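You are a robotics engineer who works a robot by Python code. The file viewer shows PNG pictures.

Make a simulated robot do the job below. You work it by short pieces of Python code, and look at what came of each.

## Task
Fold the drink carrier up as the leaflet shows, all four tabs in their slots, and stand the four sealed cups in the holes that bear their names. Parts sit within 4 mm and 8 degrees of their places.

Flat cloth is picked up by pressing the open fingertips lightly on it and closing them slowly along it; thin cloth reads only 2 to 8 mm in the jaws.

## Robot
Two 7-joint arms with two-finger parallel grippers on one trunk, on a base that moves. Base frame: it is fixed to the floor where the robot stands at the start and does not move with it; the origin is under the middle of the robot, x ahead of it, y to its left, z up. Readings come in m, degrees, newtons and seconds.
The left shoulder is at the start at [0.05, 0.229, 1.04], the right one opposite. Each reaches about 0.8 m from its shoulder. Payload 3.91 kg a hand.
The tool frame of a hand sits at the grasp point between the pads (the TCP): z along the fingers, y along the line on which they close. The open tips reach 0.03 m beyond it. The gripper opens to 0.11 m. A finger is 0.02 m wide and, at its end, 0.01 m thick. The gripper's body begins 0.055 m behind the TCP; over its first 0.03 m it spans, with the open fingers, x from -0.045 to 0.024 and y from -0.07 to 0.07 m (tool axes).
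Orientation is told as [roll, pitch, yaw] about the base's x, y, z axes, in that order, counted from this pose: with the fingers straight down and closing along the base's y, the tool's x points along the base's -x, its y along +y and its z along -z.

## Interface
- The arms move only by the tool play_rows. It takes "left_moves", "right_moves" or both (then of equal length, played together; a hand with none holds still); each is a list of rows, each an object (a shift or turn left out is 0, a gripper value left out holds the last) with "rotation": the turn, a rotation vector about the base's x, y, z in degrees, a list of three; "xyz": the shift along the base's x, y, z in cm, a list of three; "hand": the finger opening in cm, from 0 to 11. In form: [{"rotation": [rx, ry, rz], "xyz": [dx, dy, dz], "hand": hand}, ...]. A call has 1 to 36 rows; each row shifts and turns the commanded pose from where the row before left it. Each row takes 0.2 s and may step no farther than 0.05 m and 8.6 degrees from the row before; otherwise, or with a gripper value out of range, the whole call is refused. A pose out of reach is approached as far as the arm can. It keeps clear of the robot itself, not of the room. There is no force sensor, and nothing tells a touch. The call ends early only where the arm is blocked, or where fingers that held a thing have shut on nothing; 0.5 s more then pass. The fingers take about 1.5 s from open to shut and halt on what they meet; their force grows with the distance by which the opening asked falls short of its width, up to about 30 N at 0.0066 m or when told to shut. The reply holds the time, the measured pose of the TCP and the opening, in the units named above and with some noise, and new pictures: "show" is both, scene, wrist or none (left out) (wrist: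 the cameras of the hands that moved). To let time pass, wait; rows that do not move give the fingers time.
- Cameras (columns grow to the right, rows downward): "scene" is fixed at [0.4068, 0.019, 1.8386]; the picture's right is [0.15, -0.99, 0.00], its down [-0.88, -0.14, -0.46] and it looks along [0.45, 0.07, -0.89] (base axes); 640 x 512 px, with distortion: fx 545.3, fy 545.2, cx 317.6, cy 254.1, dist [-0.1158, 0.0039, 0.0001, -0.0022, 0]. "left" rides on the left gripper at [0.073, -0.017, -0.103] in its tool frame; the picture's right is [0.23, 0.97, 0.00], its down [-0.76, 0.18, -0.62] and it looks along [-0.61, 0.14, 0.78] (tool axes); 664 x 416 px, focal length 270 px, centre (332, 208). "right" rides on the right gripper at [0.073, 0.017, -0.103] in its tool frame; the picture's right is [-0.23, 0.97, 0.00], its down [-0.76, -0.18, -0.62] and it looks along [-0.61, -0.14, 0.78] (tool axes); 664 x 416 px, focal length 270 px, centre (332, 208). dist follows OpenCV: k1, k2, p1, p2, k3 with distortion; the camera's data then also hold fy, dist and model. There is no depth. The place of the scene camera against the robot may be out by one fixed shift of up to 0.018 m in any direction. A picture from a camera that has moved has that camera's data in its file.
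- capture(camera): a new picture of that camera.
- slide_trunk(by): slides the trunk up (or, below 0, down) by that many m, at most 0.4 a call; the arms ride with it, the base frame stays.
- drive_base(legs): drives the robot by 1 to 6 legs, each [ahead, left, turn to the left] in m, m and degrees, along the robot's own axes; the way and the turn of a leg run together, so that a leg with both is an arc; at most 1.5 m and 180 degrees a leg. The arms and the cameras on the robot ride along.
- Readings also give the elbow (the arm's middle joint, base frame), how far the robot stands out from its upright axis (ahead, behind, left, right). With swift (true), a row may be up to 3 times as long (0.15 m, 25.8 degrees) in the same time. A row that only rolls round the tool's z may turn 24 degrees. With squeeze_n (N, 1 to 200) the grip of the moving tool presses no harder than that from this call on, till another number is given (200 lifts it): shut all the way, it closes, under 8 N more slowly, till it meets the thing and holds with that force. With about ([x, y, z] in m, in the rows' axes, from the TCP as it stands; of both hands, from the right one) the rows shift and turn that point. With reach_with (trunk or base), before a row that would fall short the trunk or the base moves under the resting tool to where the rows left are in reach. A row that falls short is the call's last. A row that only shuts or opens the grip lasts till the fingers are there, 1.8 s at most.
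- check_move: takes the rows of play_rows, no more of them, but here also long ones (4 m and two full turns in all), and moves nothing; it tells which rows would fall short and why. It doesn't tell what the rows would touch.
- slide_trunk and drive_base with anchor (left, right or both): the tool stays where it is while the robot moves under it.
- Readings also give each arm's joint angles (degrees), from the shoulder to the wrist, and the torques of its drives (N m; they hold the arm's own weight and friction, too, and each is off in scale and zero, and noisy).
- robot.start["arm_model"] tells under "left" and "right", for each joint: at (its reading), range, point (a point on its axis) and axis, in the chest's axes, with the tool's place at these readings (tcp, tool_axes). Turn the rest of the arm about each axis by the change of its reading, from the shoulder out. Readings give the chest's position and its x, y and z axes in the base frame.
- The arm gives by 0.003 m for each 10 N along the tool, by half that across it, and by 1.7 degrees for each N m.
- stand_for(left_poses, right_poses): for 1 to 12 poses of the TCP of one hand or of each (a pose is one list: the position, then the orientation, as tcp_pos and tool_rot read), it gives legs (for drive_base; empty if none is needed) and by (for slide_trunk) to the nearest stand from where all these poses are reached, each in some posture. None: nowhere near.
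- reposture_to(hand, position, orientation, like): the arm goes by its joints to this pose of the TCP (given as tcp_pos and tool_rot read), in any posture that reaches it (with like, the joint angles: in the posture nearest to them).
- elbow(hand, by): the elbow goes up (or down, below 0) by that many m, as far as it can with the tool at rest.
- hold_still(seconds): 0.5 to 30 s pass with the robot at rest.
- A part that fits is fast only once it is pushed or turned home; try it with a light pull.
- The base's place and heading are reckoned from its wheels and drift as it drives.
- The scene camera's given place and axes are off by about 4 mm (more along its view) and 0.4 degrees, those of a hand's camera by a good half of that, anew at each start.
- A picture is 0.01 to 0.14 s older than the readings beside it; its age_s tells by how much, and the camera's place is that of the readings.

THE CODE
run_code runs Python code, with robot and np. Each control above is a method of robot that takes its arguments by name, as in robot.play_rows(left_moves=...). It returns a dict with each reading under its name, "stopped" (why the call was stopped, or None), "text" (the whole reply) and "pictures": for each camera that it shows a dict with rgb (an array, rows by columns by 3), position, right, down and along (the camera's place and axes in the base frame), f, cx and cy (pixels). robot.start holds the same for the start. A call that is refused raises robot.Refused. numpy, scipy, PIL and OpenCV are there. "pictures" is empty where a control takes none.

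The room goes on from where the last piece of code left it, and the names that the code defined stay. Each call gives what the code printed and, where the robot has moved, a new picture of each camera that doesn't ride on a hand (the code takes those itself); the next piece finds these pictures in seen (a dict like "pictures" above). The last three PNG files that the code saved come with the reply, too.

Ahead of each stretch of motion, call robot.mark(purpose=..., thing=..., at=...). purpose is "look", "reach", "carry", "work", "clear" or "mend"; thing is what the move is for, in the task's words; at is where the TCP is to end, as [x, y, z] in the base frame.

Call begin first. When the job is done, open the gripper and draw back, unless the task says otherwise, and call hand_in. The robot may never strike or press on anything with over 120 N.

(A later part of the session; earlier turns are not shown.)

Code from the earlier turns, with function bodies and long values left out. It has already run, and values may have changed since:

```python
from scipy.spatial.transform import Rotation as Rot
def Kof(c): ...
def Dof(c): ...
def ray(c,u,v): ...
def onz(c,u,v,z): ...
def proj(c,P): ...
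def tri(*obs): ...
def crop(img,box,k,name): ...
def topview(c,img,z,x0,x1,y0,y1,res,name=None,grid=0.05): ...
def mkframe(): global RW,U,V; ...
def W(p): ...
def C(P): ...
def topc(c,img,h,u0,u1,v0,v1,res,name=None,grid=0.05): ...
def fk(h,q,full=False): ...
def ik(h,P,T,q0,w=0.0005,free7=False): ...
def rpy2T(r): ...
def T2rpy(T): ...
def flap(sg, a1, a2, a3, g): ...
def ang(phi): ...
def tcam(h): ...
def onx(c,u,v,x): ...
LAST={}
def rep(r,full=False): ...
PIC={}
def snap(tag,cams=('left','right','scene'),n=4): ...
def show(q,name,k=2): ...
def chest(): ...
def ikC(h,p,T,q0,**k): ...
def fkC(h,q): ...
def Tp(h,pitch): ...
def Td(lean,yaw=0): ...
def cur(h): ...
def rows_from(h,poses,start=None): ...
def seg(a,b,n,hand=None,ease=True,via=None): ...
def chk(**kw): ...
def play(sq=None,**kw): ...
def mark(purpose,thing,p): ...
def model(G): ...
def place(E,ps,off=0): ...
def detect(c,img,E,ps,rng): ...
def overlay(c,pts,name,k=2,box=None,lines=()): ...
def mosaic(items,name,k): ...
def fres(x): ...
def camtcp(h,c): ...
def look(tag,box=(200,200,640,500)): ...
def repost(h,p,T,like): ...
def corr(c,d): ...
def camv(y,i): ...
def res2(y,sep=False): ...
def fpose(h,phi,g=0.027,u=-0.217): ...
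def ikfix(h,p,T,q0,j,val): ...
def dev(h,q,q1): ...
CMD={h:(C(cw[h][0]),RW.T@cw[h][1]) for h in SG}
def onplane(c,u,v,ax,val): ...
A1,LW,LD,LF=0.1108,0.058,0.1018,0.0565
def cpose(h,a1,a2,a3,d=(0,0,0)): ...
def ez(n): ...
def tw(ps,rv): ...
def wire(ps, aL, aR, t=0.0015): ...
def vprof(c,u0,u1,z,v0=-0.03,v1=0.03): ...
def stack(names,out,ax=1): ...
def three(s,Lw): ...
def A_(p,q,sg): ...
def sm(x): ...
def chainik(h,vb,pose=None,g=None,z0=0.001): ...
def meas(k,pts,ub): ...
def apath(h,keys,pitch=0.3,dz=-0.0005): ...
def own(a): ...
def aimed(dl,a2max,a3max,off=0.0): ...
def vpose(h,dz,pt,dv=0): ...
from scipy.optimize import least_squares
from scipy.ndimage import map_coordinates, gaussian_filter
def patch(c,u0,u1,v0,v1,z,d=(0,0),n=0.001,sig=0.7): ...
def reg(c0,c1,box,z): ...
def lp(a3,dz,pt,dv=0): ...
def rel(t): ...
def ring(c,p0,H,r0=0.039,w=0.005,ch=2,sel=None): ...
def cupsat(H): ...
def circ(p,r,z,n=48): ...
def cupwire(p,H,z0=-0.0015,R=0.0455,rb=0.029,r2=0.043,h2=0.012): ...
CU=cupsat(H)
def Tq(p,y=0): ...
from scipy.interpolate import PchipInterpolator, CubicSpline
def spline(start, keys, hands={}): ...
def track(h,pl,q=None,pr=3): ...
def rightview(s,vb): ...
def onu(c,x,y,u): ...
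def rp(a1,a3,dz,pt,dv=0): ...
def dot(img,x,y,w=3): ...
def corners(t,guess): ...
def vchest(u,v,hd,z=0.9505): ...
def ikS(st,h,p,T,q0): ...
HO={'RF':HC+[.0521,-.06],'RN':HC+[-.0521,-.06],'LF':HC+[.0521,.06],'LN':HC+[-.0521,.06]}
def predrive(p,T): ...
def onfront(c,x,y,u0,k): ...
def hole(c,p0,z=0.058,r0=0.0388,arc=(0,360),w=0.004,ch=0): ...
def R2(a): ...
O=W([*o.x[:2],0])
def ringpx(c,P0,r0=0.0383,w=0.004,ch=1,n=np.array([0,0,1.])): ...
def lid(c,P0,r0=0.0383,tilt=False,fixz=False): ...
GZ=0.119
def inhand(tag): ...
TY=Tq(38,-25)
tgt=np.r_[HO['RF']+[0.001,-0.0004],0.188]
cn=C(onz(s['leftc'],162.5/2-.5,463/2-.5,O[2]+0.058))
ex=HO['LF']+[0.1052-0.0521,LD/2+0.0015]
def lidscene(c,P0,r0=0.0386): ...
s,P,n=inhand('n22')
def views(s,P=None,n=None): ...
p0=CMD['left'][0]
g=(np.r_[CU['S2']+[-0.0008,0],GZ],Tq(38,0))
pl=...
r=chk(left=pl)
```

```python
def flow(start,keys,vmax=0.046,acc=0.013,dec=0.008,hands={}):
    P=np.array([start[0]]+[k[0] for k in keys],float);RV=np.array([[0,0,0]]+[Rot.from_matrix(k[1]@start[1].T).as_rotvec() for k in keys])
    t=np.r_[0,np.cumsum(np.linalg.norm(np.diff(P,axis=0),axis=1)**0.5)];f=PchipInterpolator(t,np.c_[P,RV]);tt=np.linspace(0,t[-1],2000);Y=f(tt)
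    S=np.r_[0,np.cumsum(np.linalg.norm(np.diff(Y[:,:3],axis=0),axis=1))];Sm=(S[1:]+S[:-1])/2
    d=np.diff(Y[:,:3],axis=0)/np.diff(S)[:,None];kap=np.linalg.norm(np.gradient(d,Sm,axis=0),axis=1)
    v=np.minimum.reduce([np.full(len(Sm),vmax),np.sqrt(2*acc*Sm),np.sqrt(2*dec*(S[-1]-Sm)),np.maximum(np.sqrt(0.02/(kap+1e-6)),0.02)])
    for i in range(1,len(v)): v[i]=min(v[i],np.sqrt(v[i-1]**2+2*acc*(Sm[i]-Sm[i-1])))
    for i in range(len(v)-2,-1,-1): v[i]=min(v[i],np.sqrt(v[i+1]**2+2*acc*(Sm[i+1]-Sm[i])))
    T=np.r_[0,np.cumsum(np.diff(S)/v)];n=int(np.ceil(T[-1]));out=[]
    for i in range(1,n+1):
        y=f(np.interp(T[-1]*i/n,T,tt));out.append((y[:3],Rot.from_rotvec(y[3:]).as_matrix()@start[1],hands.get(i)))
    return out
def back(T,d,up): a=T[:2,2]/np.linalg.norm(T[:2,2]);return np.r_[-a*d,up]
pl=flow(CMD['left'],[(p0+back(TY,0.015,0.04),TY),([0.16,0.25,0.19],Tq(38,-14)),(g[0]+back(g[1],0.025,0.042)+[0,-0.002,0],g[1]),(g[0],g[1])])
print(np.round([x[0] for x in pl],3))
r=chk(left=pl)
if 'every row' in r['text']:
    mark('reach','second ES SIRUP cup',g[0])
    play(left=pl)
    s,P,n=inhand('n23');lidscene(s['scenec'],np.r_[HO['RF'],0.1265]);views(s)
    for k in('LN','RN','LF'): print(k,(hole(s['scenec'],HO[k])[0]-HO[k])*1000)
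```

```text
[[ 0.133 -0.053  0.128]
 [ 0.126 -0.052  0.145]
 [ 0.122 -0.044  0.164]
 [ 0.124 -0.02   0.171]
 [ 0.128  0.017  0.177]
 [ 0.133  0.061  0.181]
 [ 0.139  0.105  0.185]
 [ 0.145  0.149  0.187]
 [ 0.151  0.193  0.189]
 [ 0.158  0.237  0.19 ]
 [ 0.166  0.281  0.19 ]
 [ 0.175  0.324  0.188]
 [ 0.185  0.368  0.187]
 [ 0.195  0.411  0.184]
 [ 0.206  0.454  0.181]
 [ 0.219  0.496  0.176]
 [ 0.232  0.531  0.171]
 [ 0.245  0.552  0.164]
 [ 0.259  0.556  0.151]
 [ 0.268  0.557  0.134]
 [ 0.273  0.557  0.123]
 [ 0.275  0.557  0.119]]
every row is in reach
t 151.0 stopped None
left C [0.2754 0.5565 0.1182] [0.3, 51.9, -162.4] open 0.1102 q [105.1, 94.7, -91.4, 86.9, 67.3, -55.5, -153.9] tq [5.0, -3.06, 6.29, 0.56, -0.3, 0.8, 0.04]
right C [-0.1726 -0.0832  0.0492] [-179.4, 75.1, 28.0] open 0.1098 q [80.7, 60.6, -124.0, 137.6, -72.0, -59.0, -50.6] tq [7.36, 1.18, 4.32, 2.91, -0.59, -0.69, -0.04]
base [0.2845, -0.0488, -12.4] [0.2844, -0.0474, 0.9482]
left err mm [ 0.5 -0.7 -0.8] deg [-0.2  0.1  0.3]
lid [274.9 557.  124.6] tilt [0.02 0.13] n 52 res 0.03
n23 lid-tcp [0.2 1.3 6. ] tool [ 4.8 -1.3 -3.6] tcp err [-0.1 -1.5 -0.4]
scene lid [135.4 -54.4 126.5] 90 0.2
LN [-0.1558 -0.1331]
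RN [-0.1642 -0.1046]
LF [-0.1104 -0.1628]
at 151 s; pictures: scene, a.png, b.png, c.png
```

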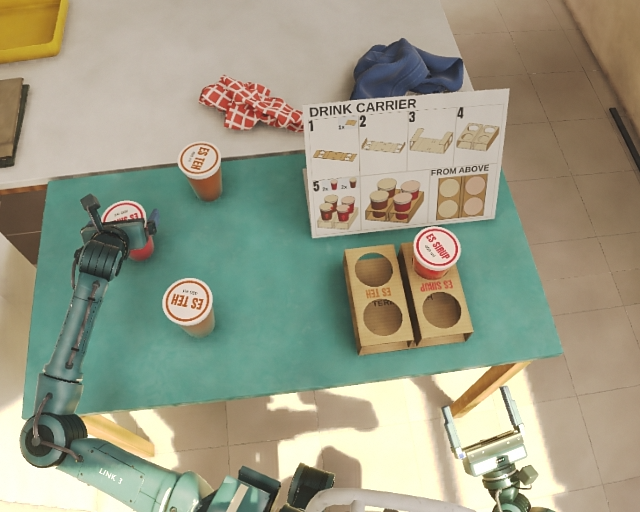

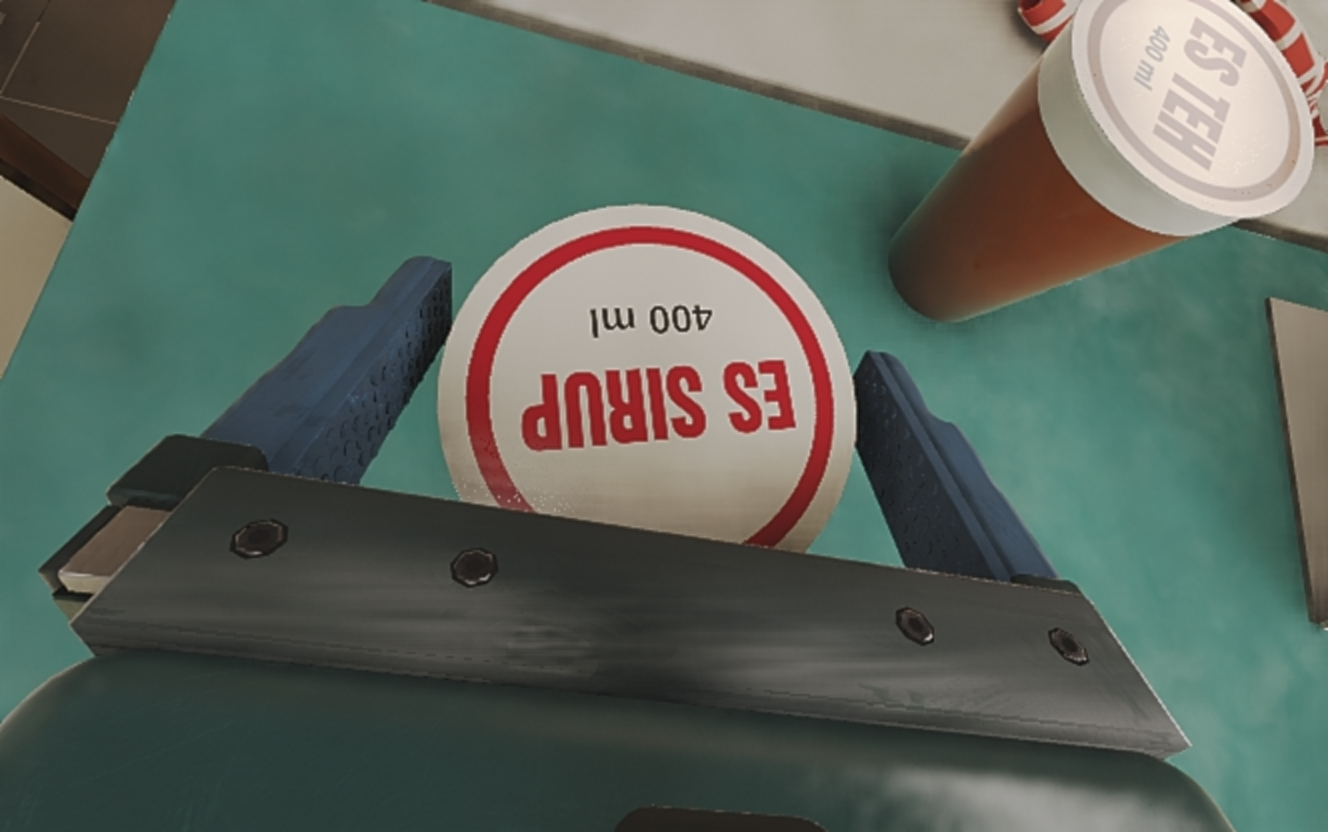

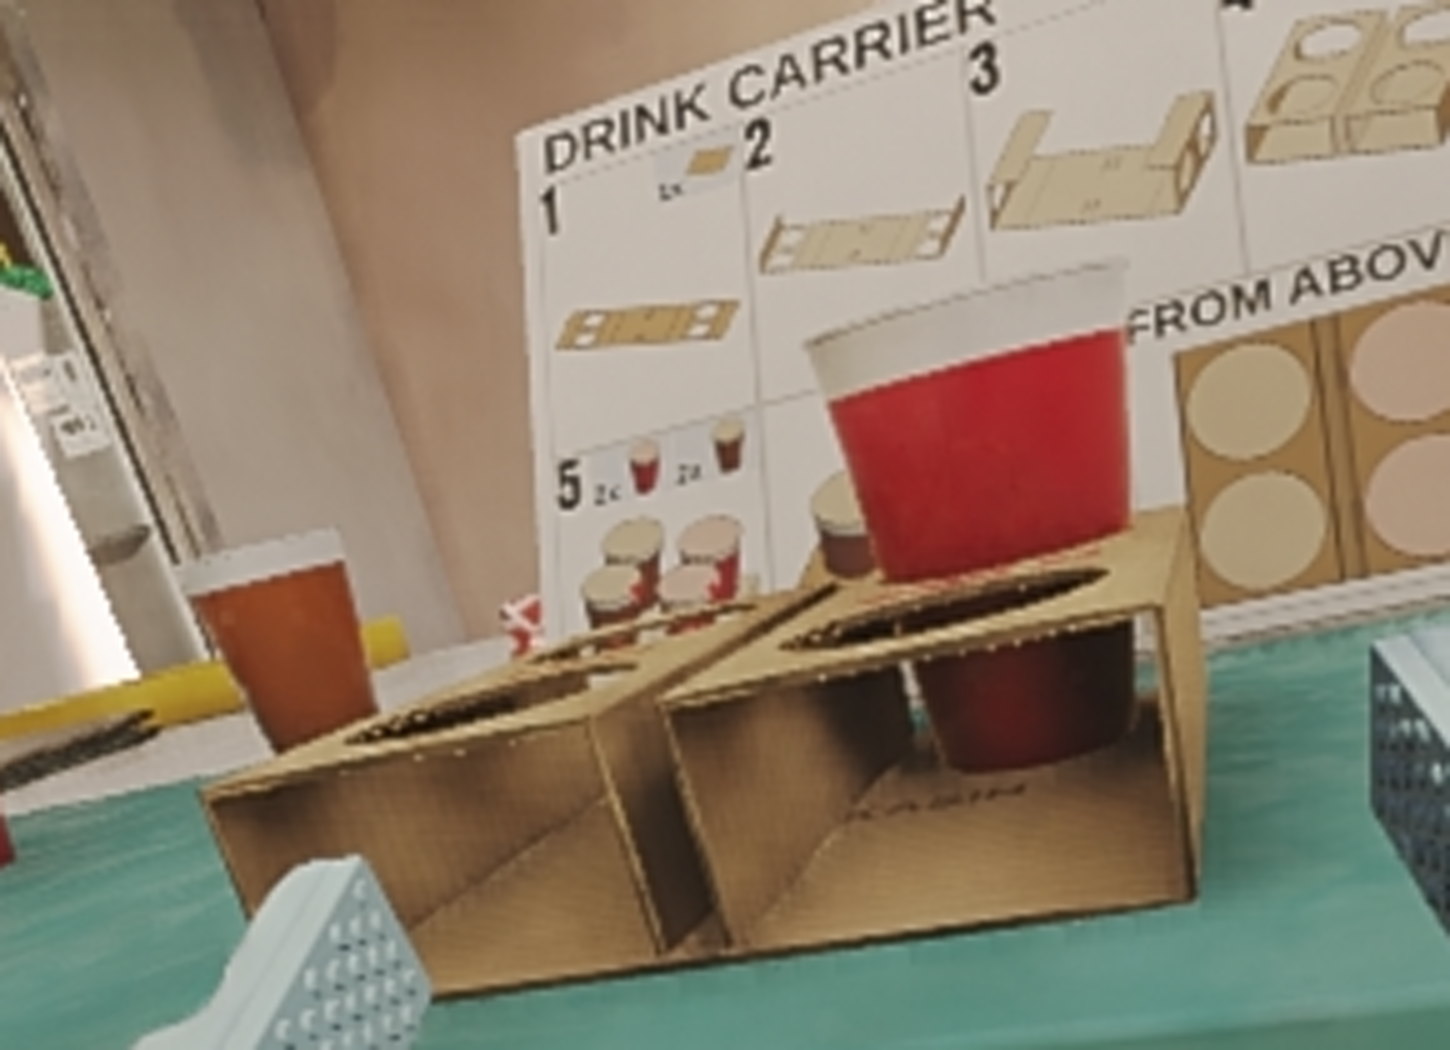

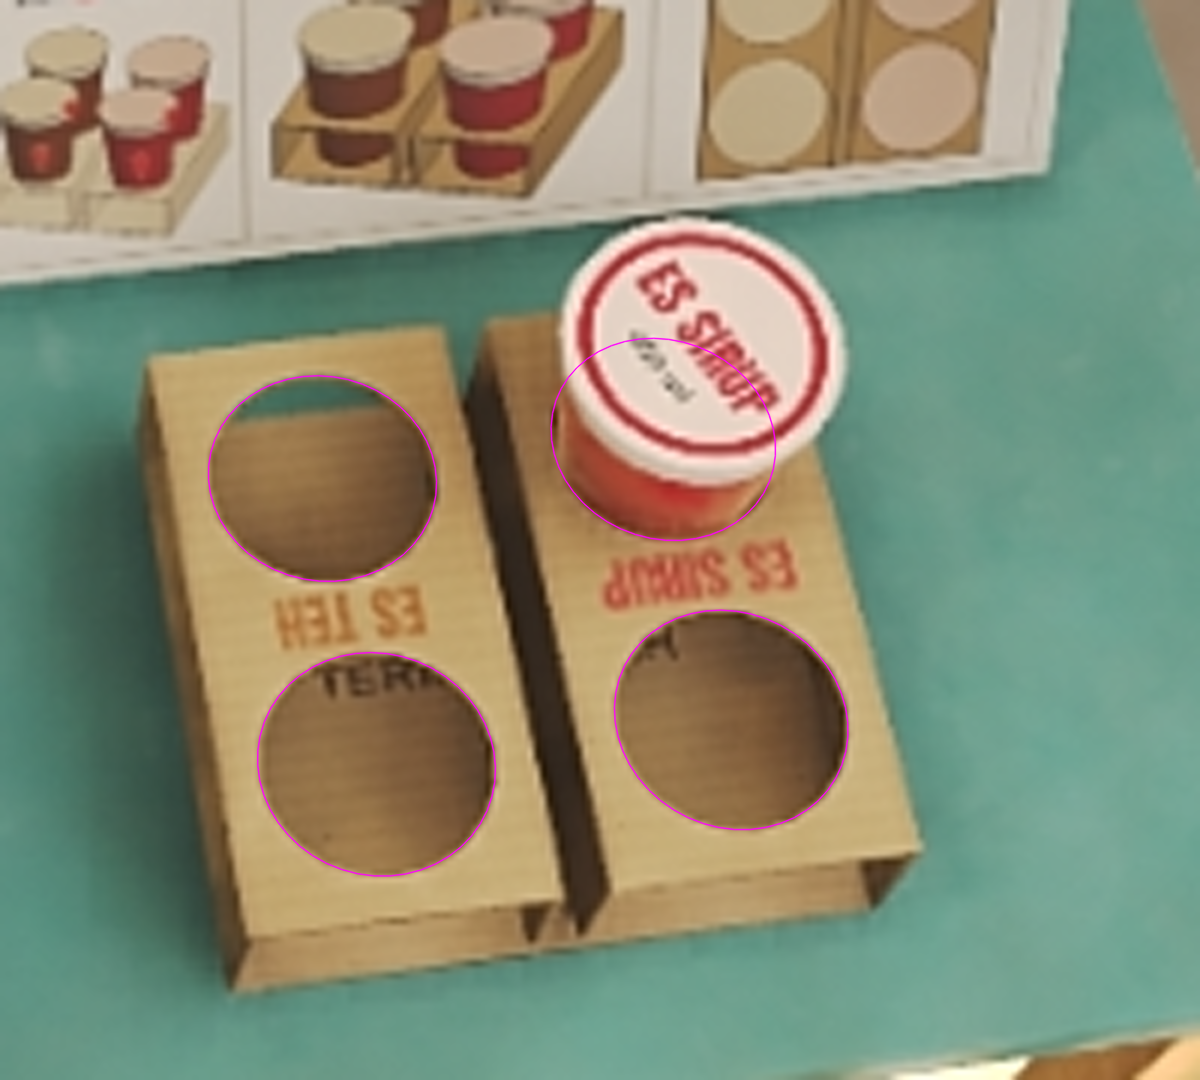

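```python
AOFF=np.array([0.0011,-0.0012])
for k in HO: HO[k]=HO[k]-0.00013
def target(s,P,k,T):
    p,Tc=camtcp('left',s['left']);d=T@(Tc.T@(P-p));return HO[k]-d[:2]-AOFF
mark('carry','second ES SIRUP cup',np.r_[HO['RN'],0.1215])
play(left=[(g[0],g[1],0)])
s,P,n=inhand('n24');t2=target(s,P,'RN',TY);print(t2)
pl=flow(CMD['left'],[(g[0]+[-0.002,-0.006,0.022],g[1]),([0.235,0.41,0.19],Tq(38,-8)),([0.105,0.16,0.207],Tq(38,-18)),(np.r_[t2+[0.003,0.022],0.205],Tq(38,-24.5)),(np.r_[t2,0.188],TY)])
print(np.round([x[0] for x in pl],3))
r=chk(left=pl)
if 'every row' in r['text'] and 0.085<LAST['left_opening']<0.093:
    play(left=pl)
    s,P,n=inhand('n25');Q=lidscene(s['scenec'],P);views(s,P,n);print((P[:2]-HO['RN'])*1000, None if Q is None else (Q[:2]-HO['RN'])*1000)
```

```text
t 152.7 stopped None
left C [0.2751 0.5564 0.1184] [0.5, 52.0, -162.4] open 0.0894 q [105.1, 94.7, -91.3, 87.0, 67.3, -55.5, -153.8] tq [5.08, -3.33, 6.19, 0.74, -0.04, 0.82, -0.02]
right C [-0.1726 -0.0832  0.0492] [-179.5, 75.0, 27.9] open 0.1098 q [80.7, 60.6, -124.0, 137.6, -72.0, -59.0, -50.6] tq [7.38, 1.19, 4.29, 2.94, -0.53, -0.68, -0.07]
base [0.2845, -0.0488, -12.4] [0.2843, -0.0473, 0.9482]
left err mm [ 0.2 -0.9 -0.6] deg [-0.3 -0.   0.1]
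lid [274.8 555.6 124.6] tilt [-0.12  0.07] n 52 res 0.02
n24 lid-tcp [ 0.3 -0.1  5.8] tool [ 4.8  0.1 -3.3] tcp err [-0.4 -1.6 -0.2]
[ 0.0299 -0.0529]
[[ 0.275  0.557  0.126]
 [ 0.272  0.55   0.143]
 [ 0.267  0.529  0.157]
 [ 0.259  0.493  0.171]
 [ 0.247  0.45   0.183]
 [ 0.234  0.407  0.19 ]
 [ 0.216  0.365  0.195]
 [ 0.195  0.325  0.199]
 [ 0.172  0.285  0.202]
 [ 0.149  0.245  0.205]
 [ 0.127  0.205  0.206]
 [ 0.106  0.163  0.207]
 [ 0.088  0.121  0.207]
 [ 0.071  0.079  0.207]
 [ 0.055  0.038  0.206]
 [ 0.043  0.003  0.206]
 [ 0.034 -0.024  0.205]
 [ 0.031 -0.042  0.201]
 [ 0.03  -0.051  0.192]
 [ 0.03  -0.053  0.188]]
every row is in reach
t 157.2 stopped None
left C [ 0.03   -0.0545  0.1882] [0.1, 51.9, 172.5] open 0.0894 q [109.8, 16.9, -88.1, 96.4, 58.1, -89.9, -96.8] tq [15.03, 1.34, 6.84, -2.32, -1.15, 0.11, -0.08]
right C [-0.1724 -0.0832  0.0491] [-179.4, 75.2, 28.0] open 0.1098 q [80.7, 60.6, -124.0, 137.6, -72.0, -59.0, -50.6] tq [7.62, 1.66, 4.26, 2.91, -0.58, -0.69, -0.05]
base [0.2845, -0.0488, -12.4] [0.2845, -0.0474, 0.9483]
left err mm [ 0.1 -1.6  0.2] deg [-0.   0.1  0.3]
lid [ 30.4 -55.8 193.3] tilt [-0.61  0.29] n 45 res 0.03
n25 lid-tcp [ 0.4 -0.2  5.7] tool [ 4.8  0.  -3.2] tcp err [ 0.1 -2.6 -0.4]
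scene lid [ 29.6 -54.6 193.3] 35 0.18
[-0.8923 -1.4547] [-1.6544 -0.3109]
at 157 s; pictures: scene, a.png, b.png, c.png
```

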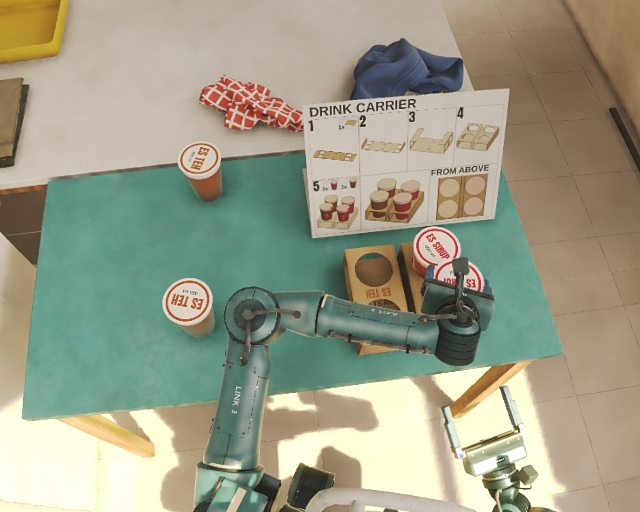

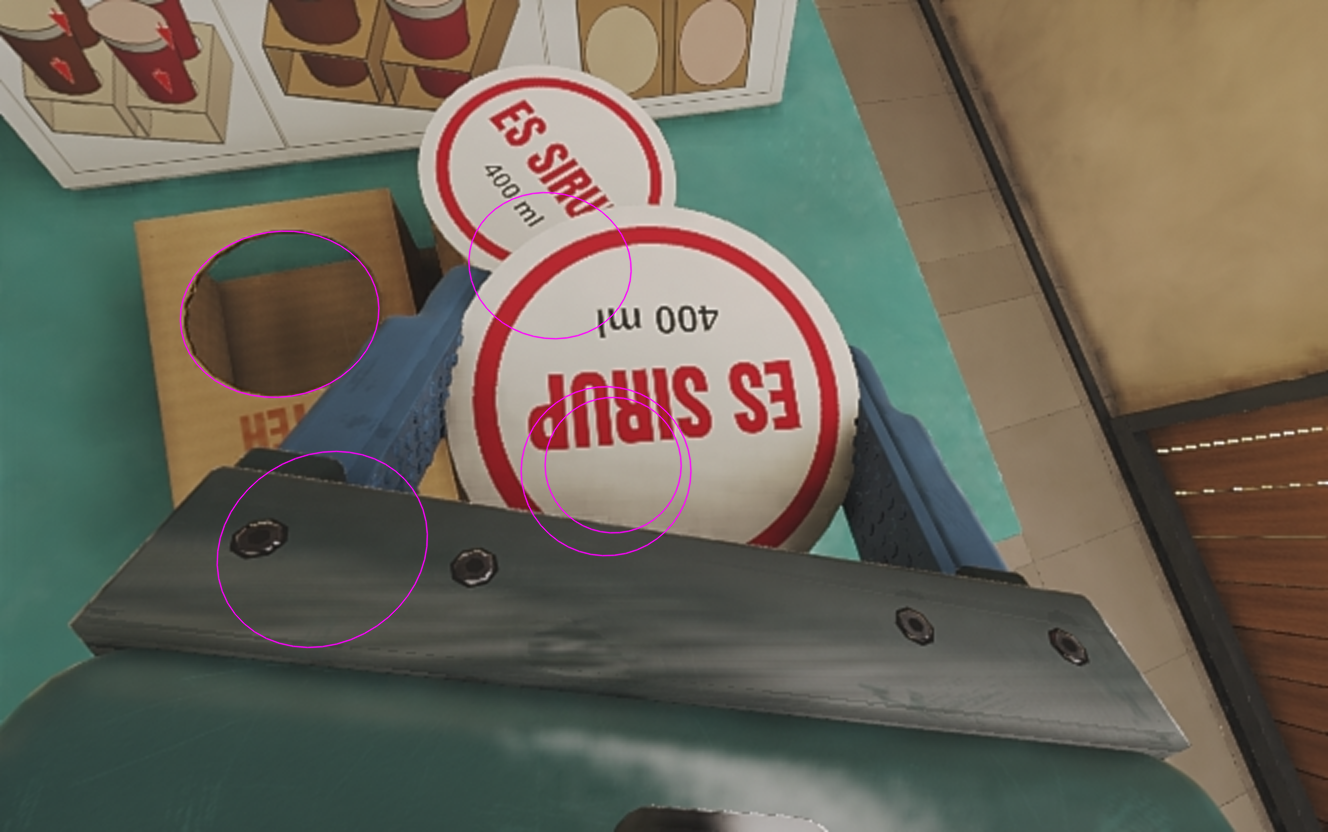

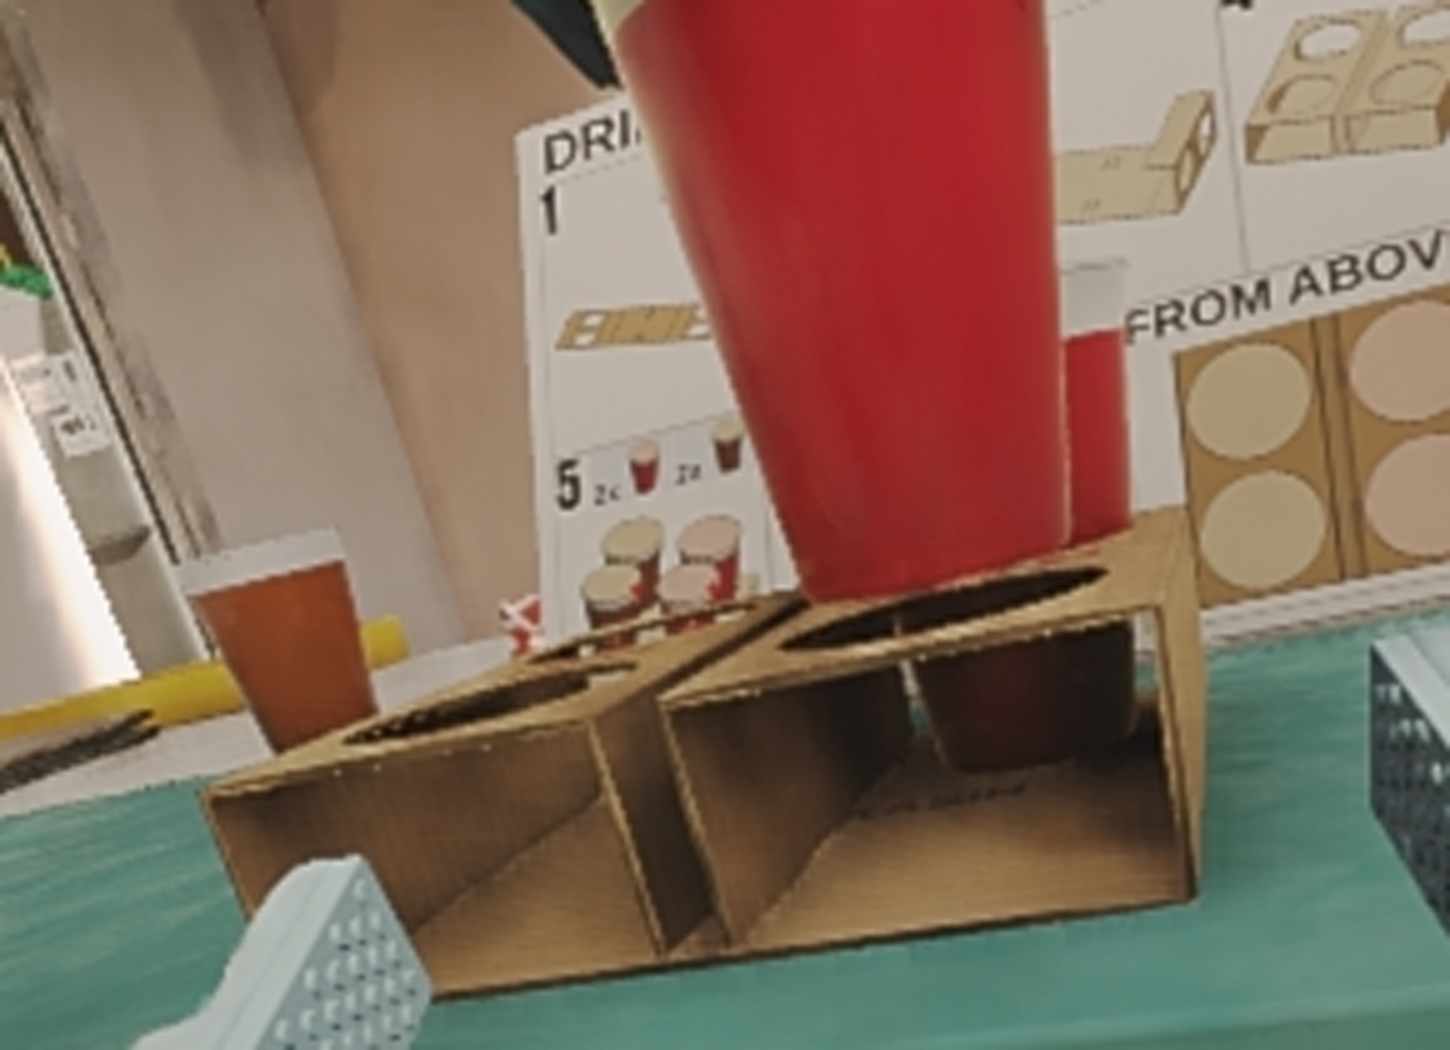

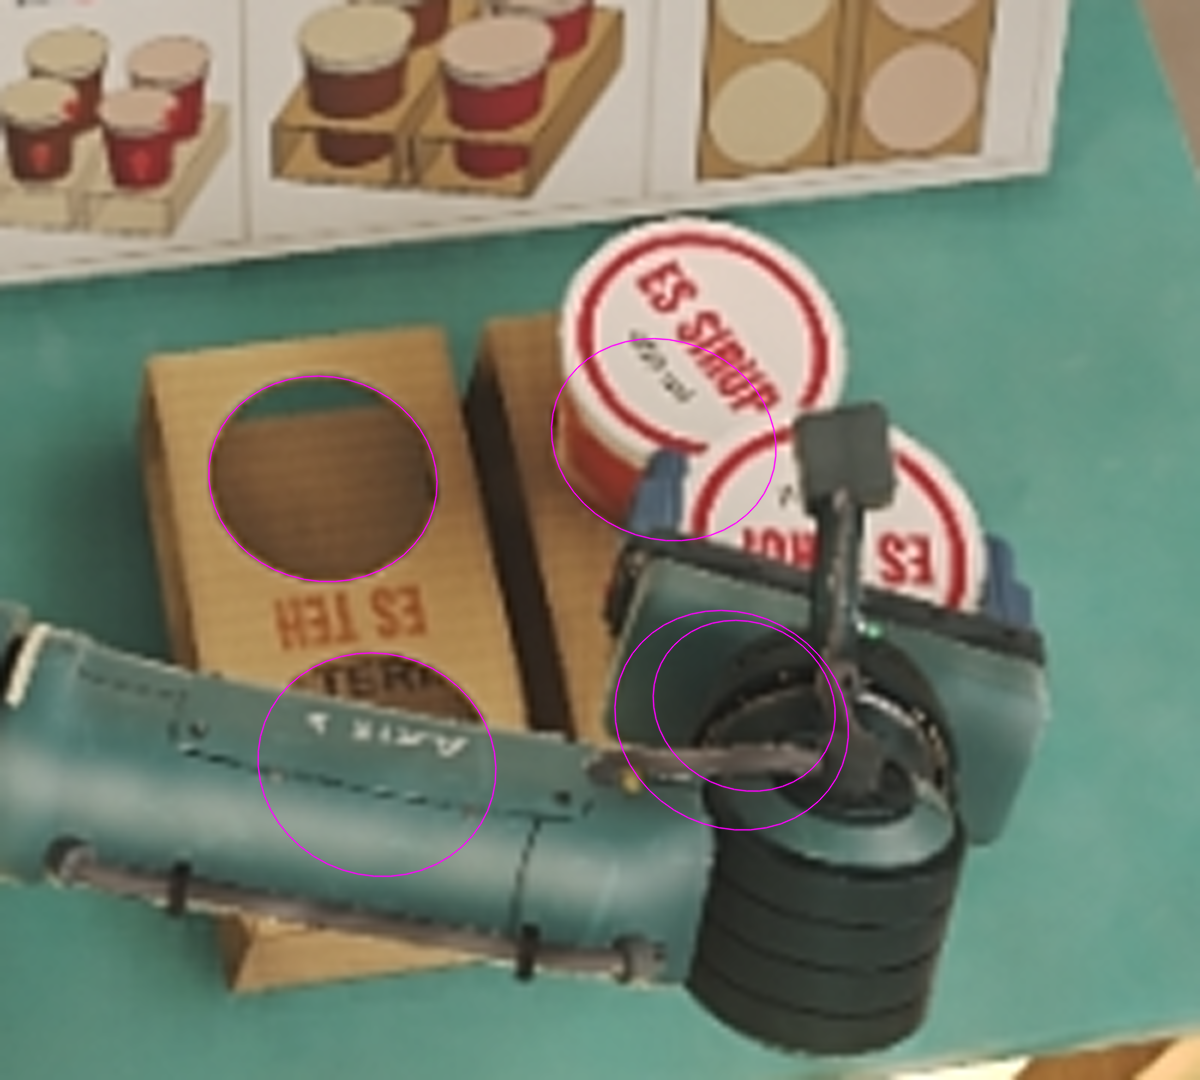

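```python
T2_=Tq(38.55,-25);g=(np.r_[t2+[0.0011,0.0004],0.1215],T2_)
mark('carry','second ES SIRUP cup',g[0])
play(left=spline(CMD['left'],[(g[0]+[0,0,0.014],T2_,5),(g[0],T2_,4)]))
s,P,n=inhand('n26');Q=lidscene(s['scenec'],P);views(s,P,n);print((P[:2]-HO['RN'])*1000, None if Q is None else (Q[:2]-HO['RN'])*1000)
```

```text
t 159.2 stopped None
left C [ 0.0325 -0.0541  0.121 ] [0.3, 51.5, 172.7] open 0.0894 q [104.6, 17.8, -93.4, 100.3, 52.4, -86.6, -90.7] tq [14.14, -0.02, 6.58, -1.43, -1.14, -0.09, -0.02]
right C [-0.1724 -0.0832  0.0491] [-179.4, 75.2, 28.0] open 0.1098 q [80.7, 60.6, -124.0, 137.6, -72.0, -59.0, -50.6] tq [7.29, 1.17, 4.17, 2.95, -0.57, -0.67, -0.04]
base [0.2845, -0.0488, -12.4] [0.2845, -0.0474, 0.9481]
left err mm [ 1.5 -1.6 -0.5] deg [-0.2  0.   0.4]
lid [ 32.8 -54.9 126.4] tilt [-0.03  0.25] n 45 res 0.03
n26 lid-tcp [ 0.4 -0.2  5.7] tool [ 4.8  0.  -3.2] tcp err [ 1.3 -2.1 -0.8]
scene lid [ 32.3 -54.1 126.4] 36 0.13
[ 1.5086 -0.5369] [1.0665 0.1889]
at 159 s; pictures: scene, a.png, b.png, c.png
```

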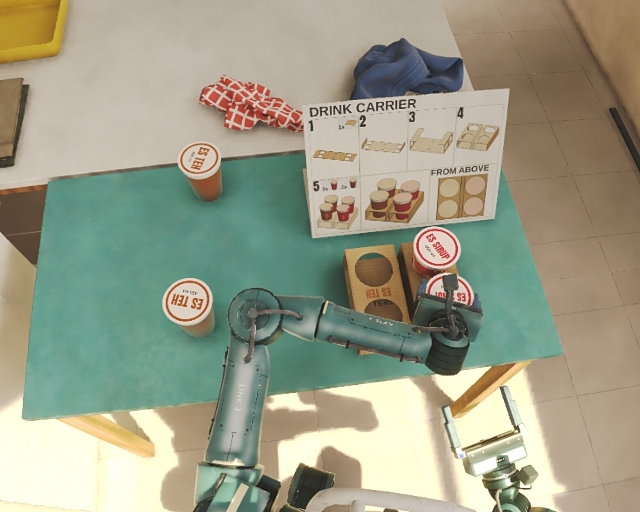

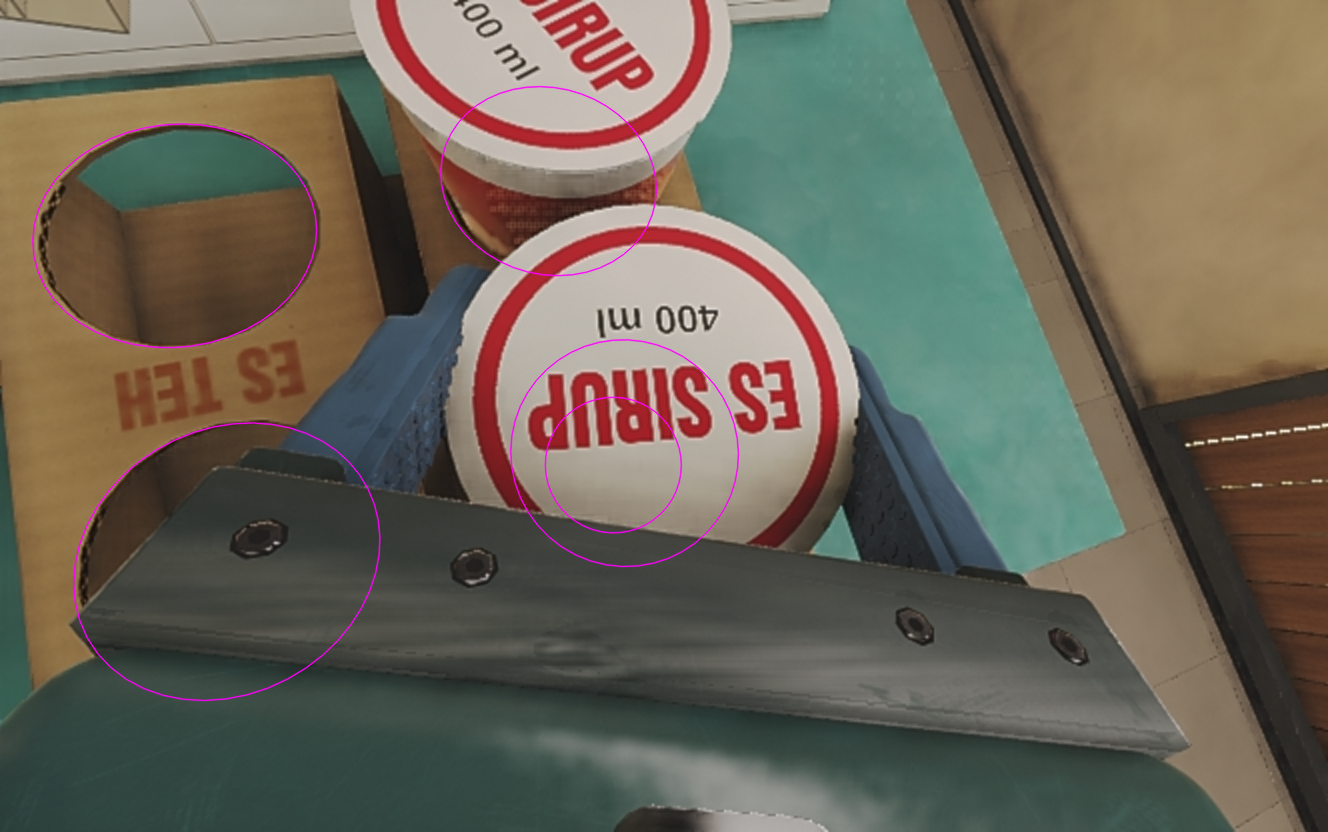

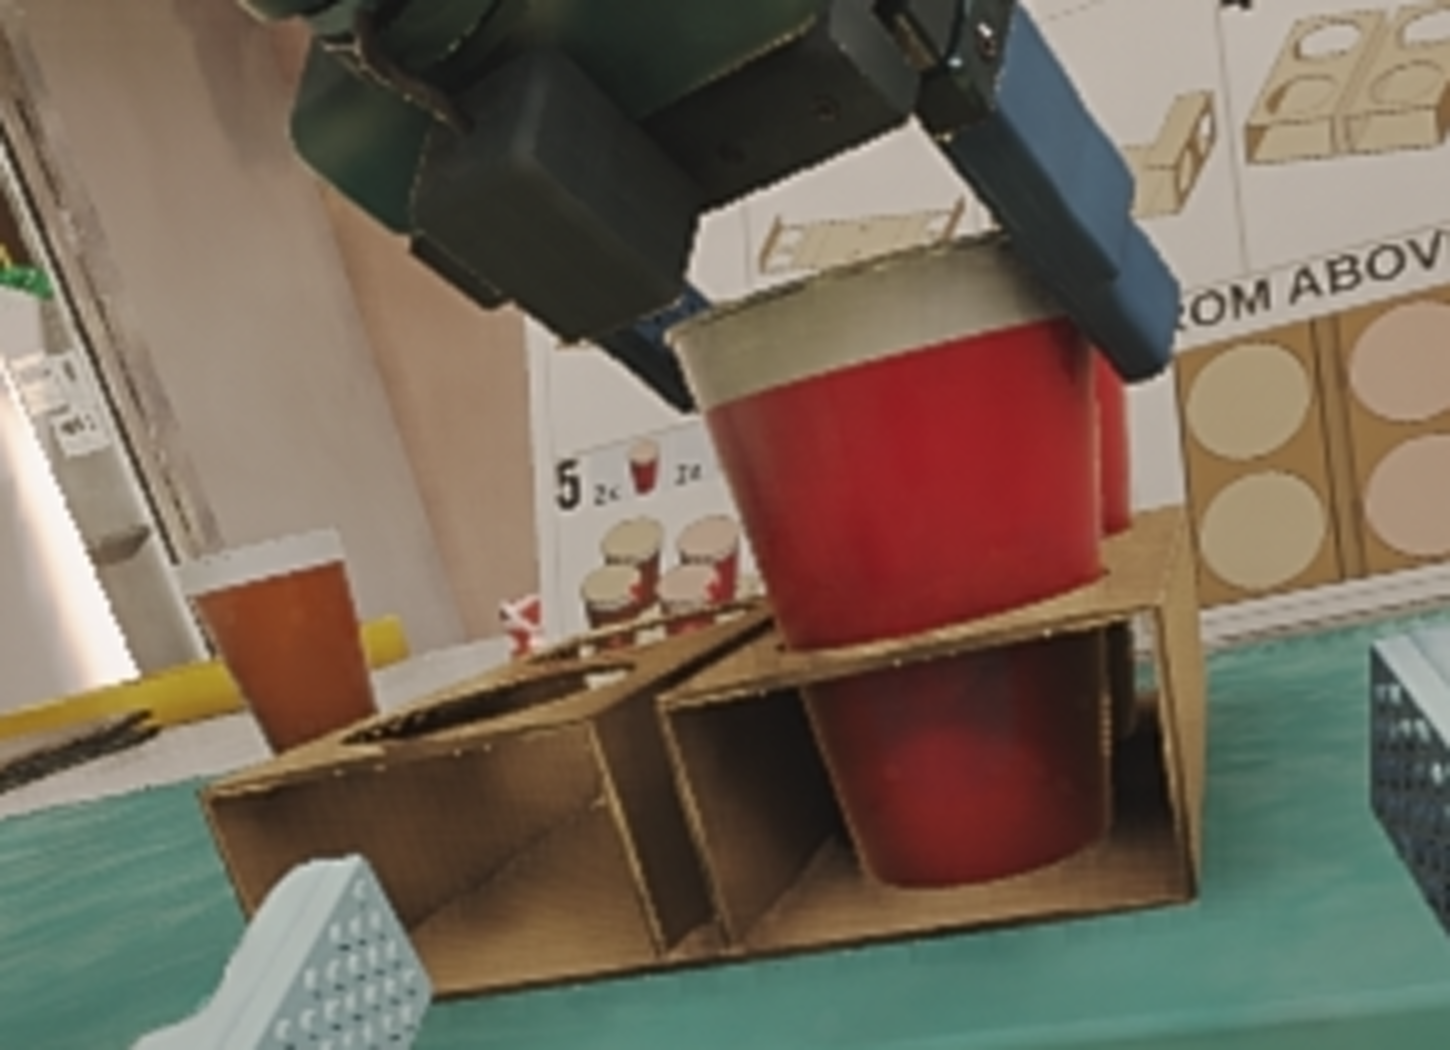

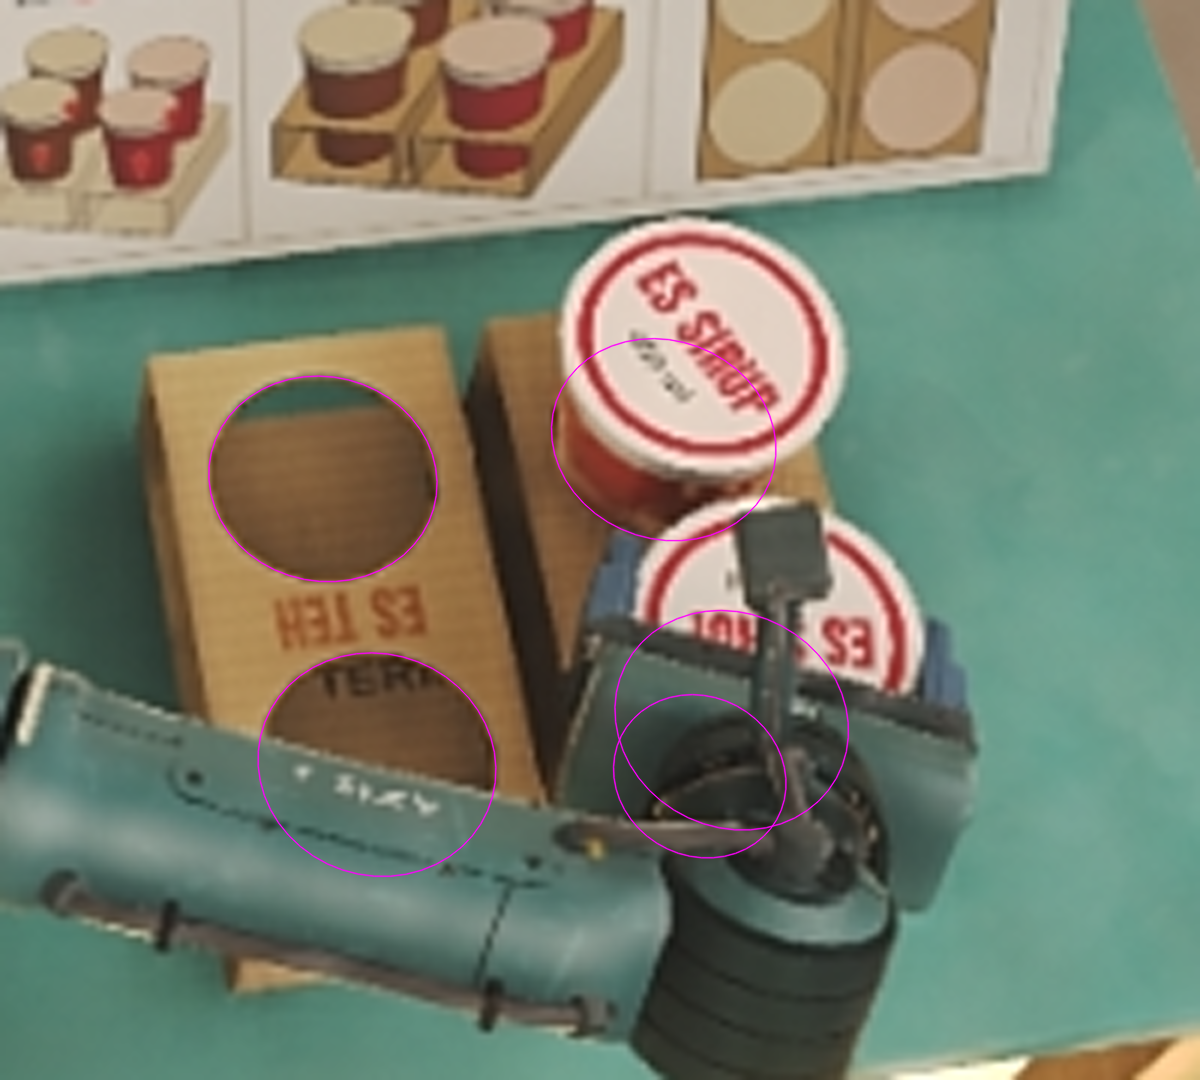

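```python
p0,T0=CMD['left']
g=(np.r_[CU['T2']+[-0.0005,0.001],GZ],Tq(38,-14))
pl=flow(CMD['left'],[(p0+back(T0,0.012,0.042),T0),([0.11,0.18,0.19],Tq(38,-21)),([0.255,0.355,0.185],Tq(38,-16)),(g[0]+back(g[1],0.028,0.042)+[0,-0.003,0],g[1]),(g[0],g[1])])
print(np.round([x[0] for x in pl],3))
r=chk(left=pl)
if 'every row' in r['text']:
    mark('clear','second ES SIRUP cup',p0)
    play(left=[(p0,T0,11)])
    mark('reach','far ES TEH cup',g[0])
    play(left=pl)
    s,P,n=inhand('n27');views(s)
    for k in('RF','RN'): print(k,(lidscene(s['scenec'],np.r_[HO[k],0.1265])[:2]-HO[k])*1000)
    for k in('LN','LF'): print(k,(hole(s['scenec'],HO[k])[0]-HO[k])*1000)
```

```text
[[ 0.028 -0.052  0.128]
 [ 0.022 -0.051  0.147]
 [ 0.021 -0.043  0.167]
 [ 0.029 -0.018  0.174]
 [ 0.042  0.019  0.18 ]
 [ 0.058  0.061  0.184]
 [ 0.075  0.104  0.187]
 [ 0.093  0.146  0.189]
 [ 0.114  0.186  0.19 ]
 [ 0.138  0.226  0.19 ]
 [ 0.164  0.263  0.189]
 [ 0.192  0.299  0.188]
 [ 0.224  0.332  0.187]
 [ 0.261  0.358  0.185]
 [ 0.302  0.379  0.18 ]
 [ 0.341  0.395  0.174]
 [ 0.373  0.404  0.165]
 [ 0.394  0.405  0.152]
 [ 0.405  0.404  0.135]
 [ 0.409  0.402  0.123]
 [ 0.41   0.401  0.119]]
left hand would fall short: row 19 (row 19: joint 7 at its end (1 is at the shoulder); short by 0.006 m and 0.0 degrees; another posture of the arm reaches the last pose; with reach_with the robot looks for a place from which the rows are in reach)
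at 159 s; pictures: scene
```

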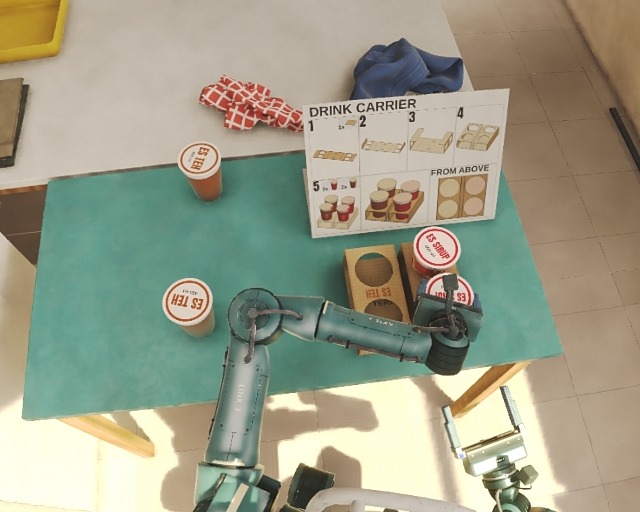

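```python
g=(np.r_[CU['T2']+[-0.0005,0.001],GZ],Tq(38,10))
pl=flow(CMD['left'],[(p0+back(T0,0.012,0.042),T0),([0.11,0.18,0.19],Tq(38,-14)),([0.255,0.35,0.185],Tq(38,1)),(g[0]+back(g[1],0.028,0.042)+[0,-0.002,0],g[1]),(g[0],g[1])])
t3=HO['LF']-AOFF
def carry3(t3): return flow(g,[(g[0]+[-0.007,-0.001,0.022],g[1]),([0.245,0.335,0.19],Tq(38,-1)),([0.155,0.2,0.207],Tq(38,-12)),(np.r_[t3+[0.001,0.022],0.205],Tq(38,-17.5)),(np.r_[t3,0.188],Tq(38,-18))])
pc=carry3(t3)
print(np.round([x[0] for x in pc],3))
r=chk(left=(pl+pc)[:36])
if 'every row' in r['text']:
    mark('clear','second ES SIRUP cup',p0)
    play(left=[(p0,T0,11)])
    mark('reach','far ES TEH cup',g[0])
    play(left=pl)
    s,P,n=inhand('n27');views(s)
    for k in('RF','RN'): print(k,(lidscene(s['scenec'],np.r_[HO[k],0.1265])[:2]-HO[k])*1000)
    for k in('LN','LF'): print(k,(hole(s['scenec'],HO[k])[0]-HO[k])*1000)
```

```text
[[0.41  0.401 0.125]
 [0.403 0.4   0.141]
 [0.385 0.395 0.153]
 [0.355 0.385 0.164]
 [0.316 0.371 0.174]
 [0.277 0.354 0.183]
 [0.241 0.332 0.191]
 [0.211 0.301 0.197]
 [0.186 0.266 0.203]
 [0.165 0.228 0.206]
 [0.152 0.187 0.207]
 [0.144 0.148 0.207]
 [0.138 0.117 0.206]
 [0.135 0.092 0.205]
 [0.134 0.075 0.2  ]
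 [0.134 0.068 0.191]
 [0.134 0.066 0.188]]
every row is in reach
t 159.7 stopped None
left C [ 0.0324 -0.0542  0.1214] [0.4, 51.6, 172.5] open 0.1102 q [104.6, 17.8, -93.4, 100.3, 52.4, -86.6, -90.7] tq [13.02, 0.52, 5.33, -1.42, -0.65, -0.11, -0.03]
right C [-0.1726 -0.0832  0.0491] [-179.5, 75.1, 27.9] open 0.1098 q [80.7, 60.6, -124.0, 137.6, -72.0, -59.0, -50.6] tq [7.23, 0.89, 4.21, 2.86, -0.57, -0.69, -0.07]
base [0.2845, -0.0488, -12.4] [0.2843, -0.0474, 0.9482]
left err mm [ 1.4 -1.7 -0.1] deg [-0.3 -0.   0.1]
t 164.2 stopped None
left C [0.4106 0.4004 0.1182] [0.1, 51.9, -152.8] open 0.1102 q [98.8, 54.2, -92.1, 50.0, 57.4, -56.2, -136.0] tq [13.03, -1.62, 4.7, 0.33, -0.48, 0.66, 0.03]
right C [-0.1726 -0.0832  0.0492] [-179.3, 75.2, 27.9] open 0.1098 q [80.7, 60.6, -124.0, 137.5, -72.1, -59.0, -50.5] tq [7.47, 1.38, 4.15, 3.02, -0.57, -0.68, -0.04]
base [0.2845, -0.0488, -12.4] [0.2844, -0.0473, 0.9486]
left err mm [ 0.3 -0.7 -0.8] deg [-0.1  0.1  0. ]
lid [409.9 399.2 124.9] tilt [-0.12  0.14] n 51 res 0.03
n27 lid-tcp [-0.1 -0.3  6.3] tool [ 4.8  0.2 -4. ] tcp err [-0.3 -1.7 -0.4]
scene lid [135.4 -54.5 126.5] 90 0.2
RF [ 0.0742 -0.0911]
scene lid [ 32.1 -54.  126.5] 90 0.16
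RN [0.7851 0.307 ]
LN [-0.0233 -0.1187]
LF [ 0.0218 -0.0952]
at 164 s; pictures: scene, a.png, b.png, c.png
```

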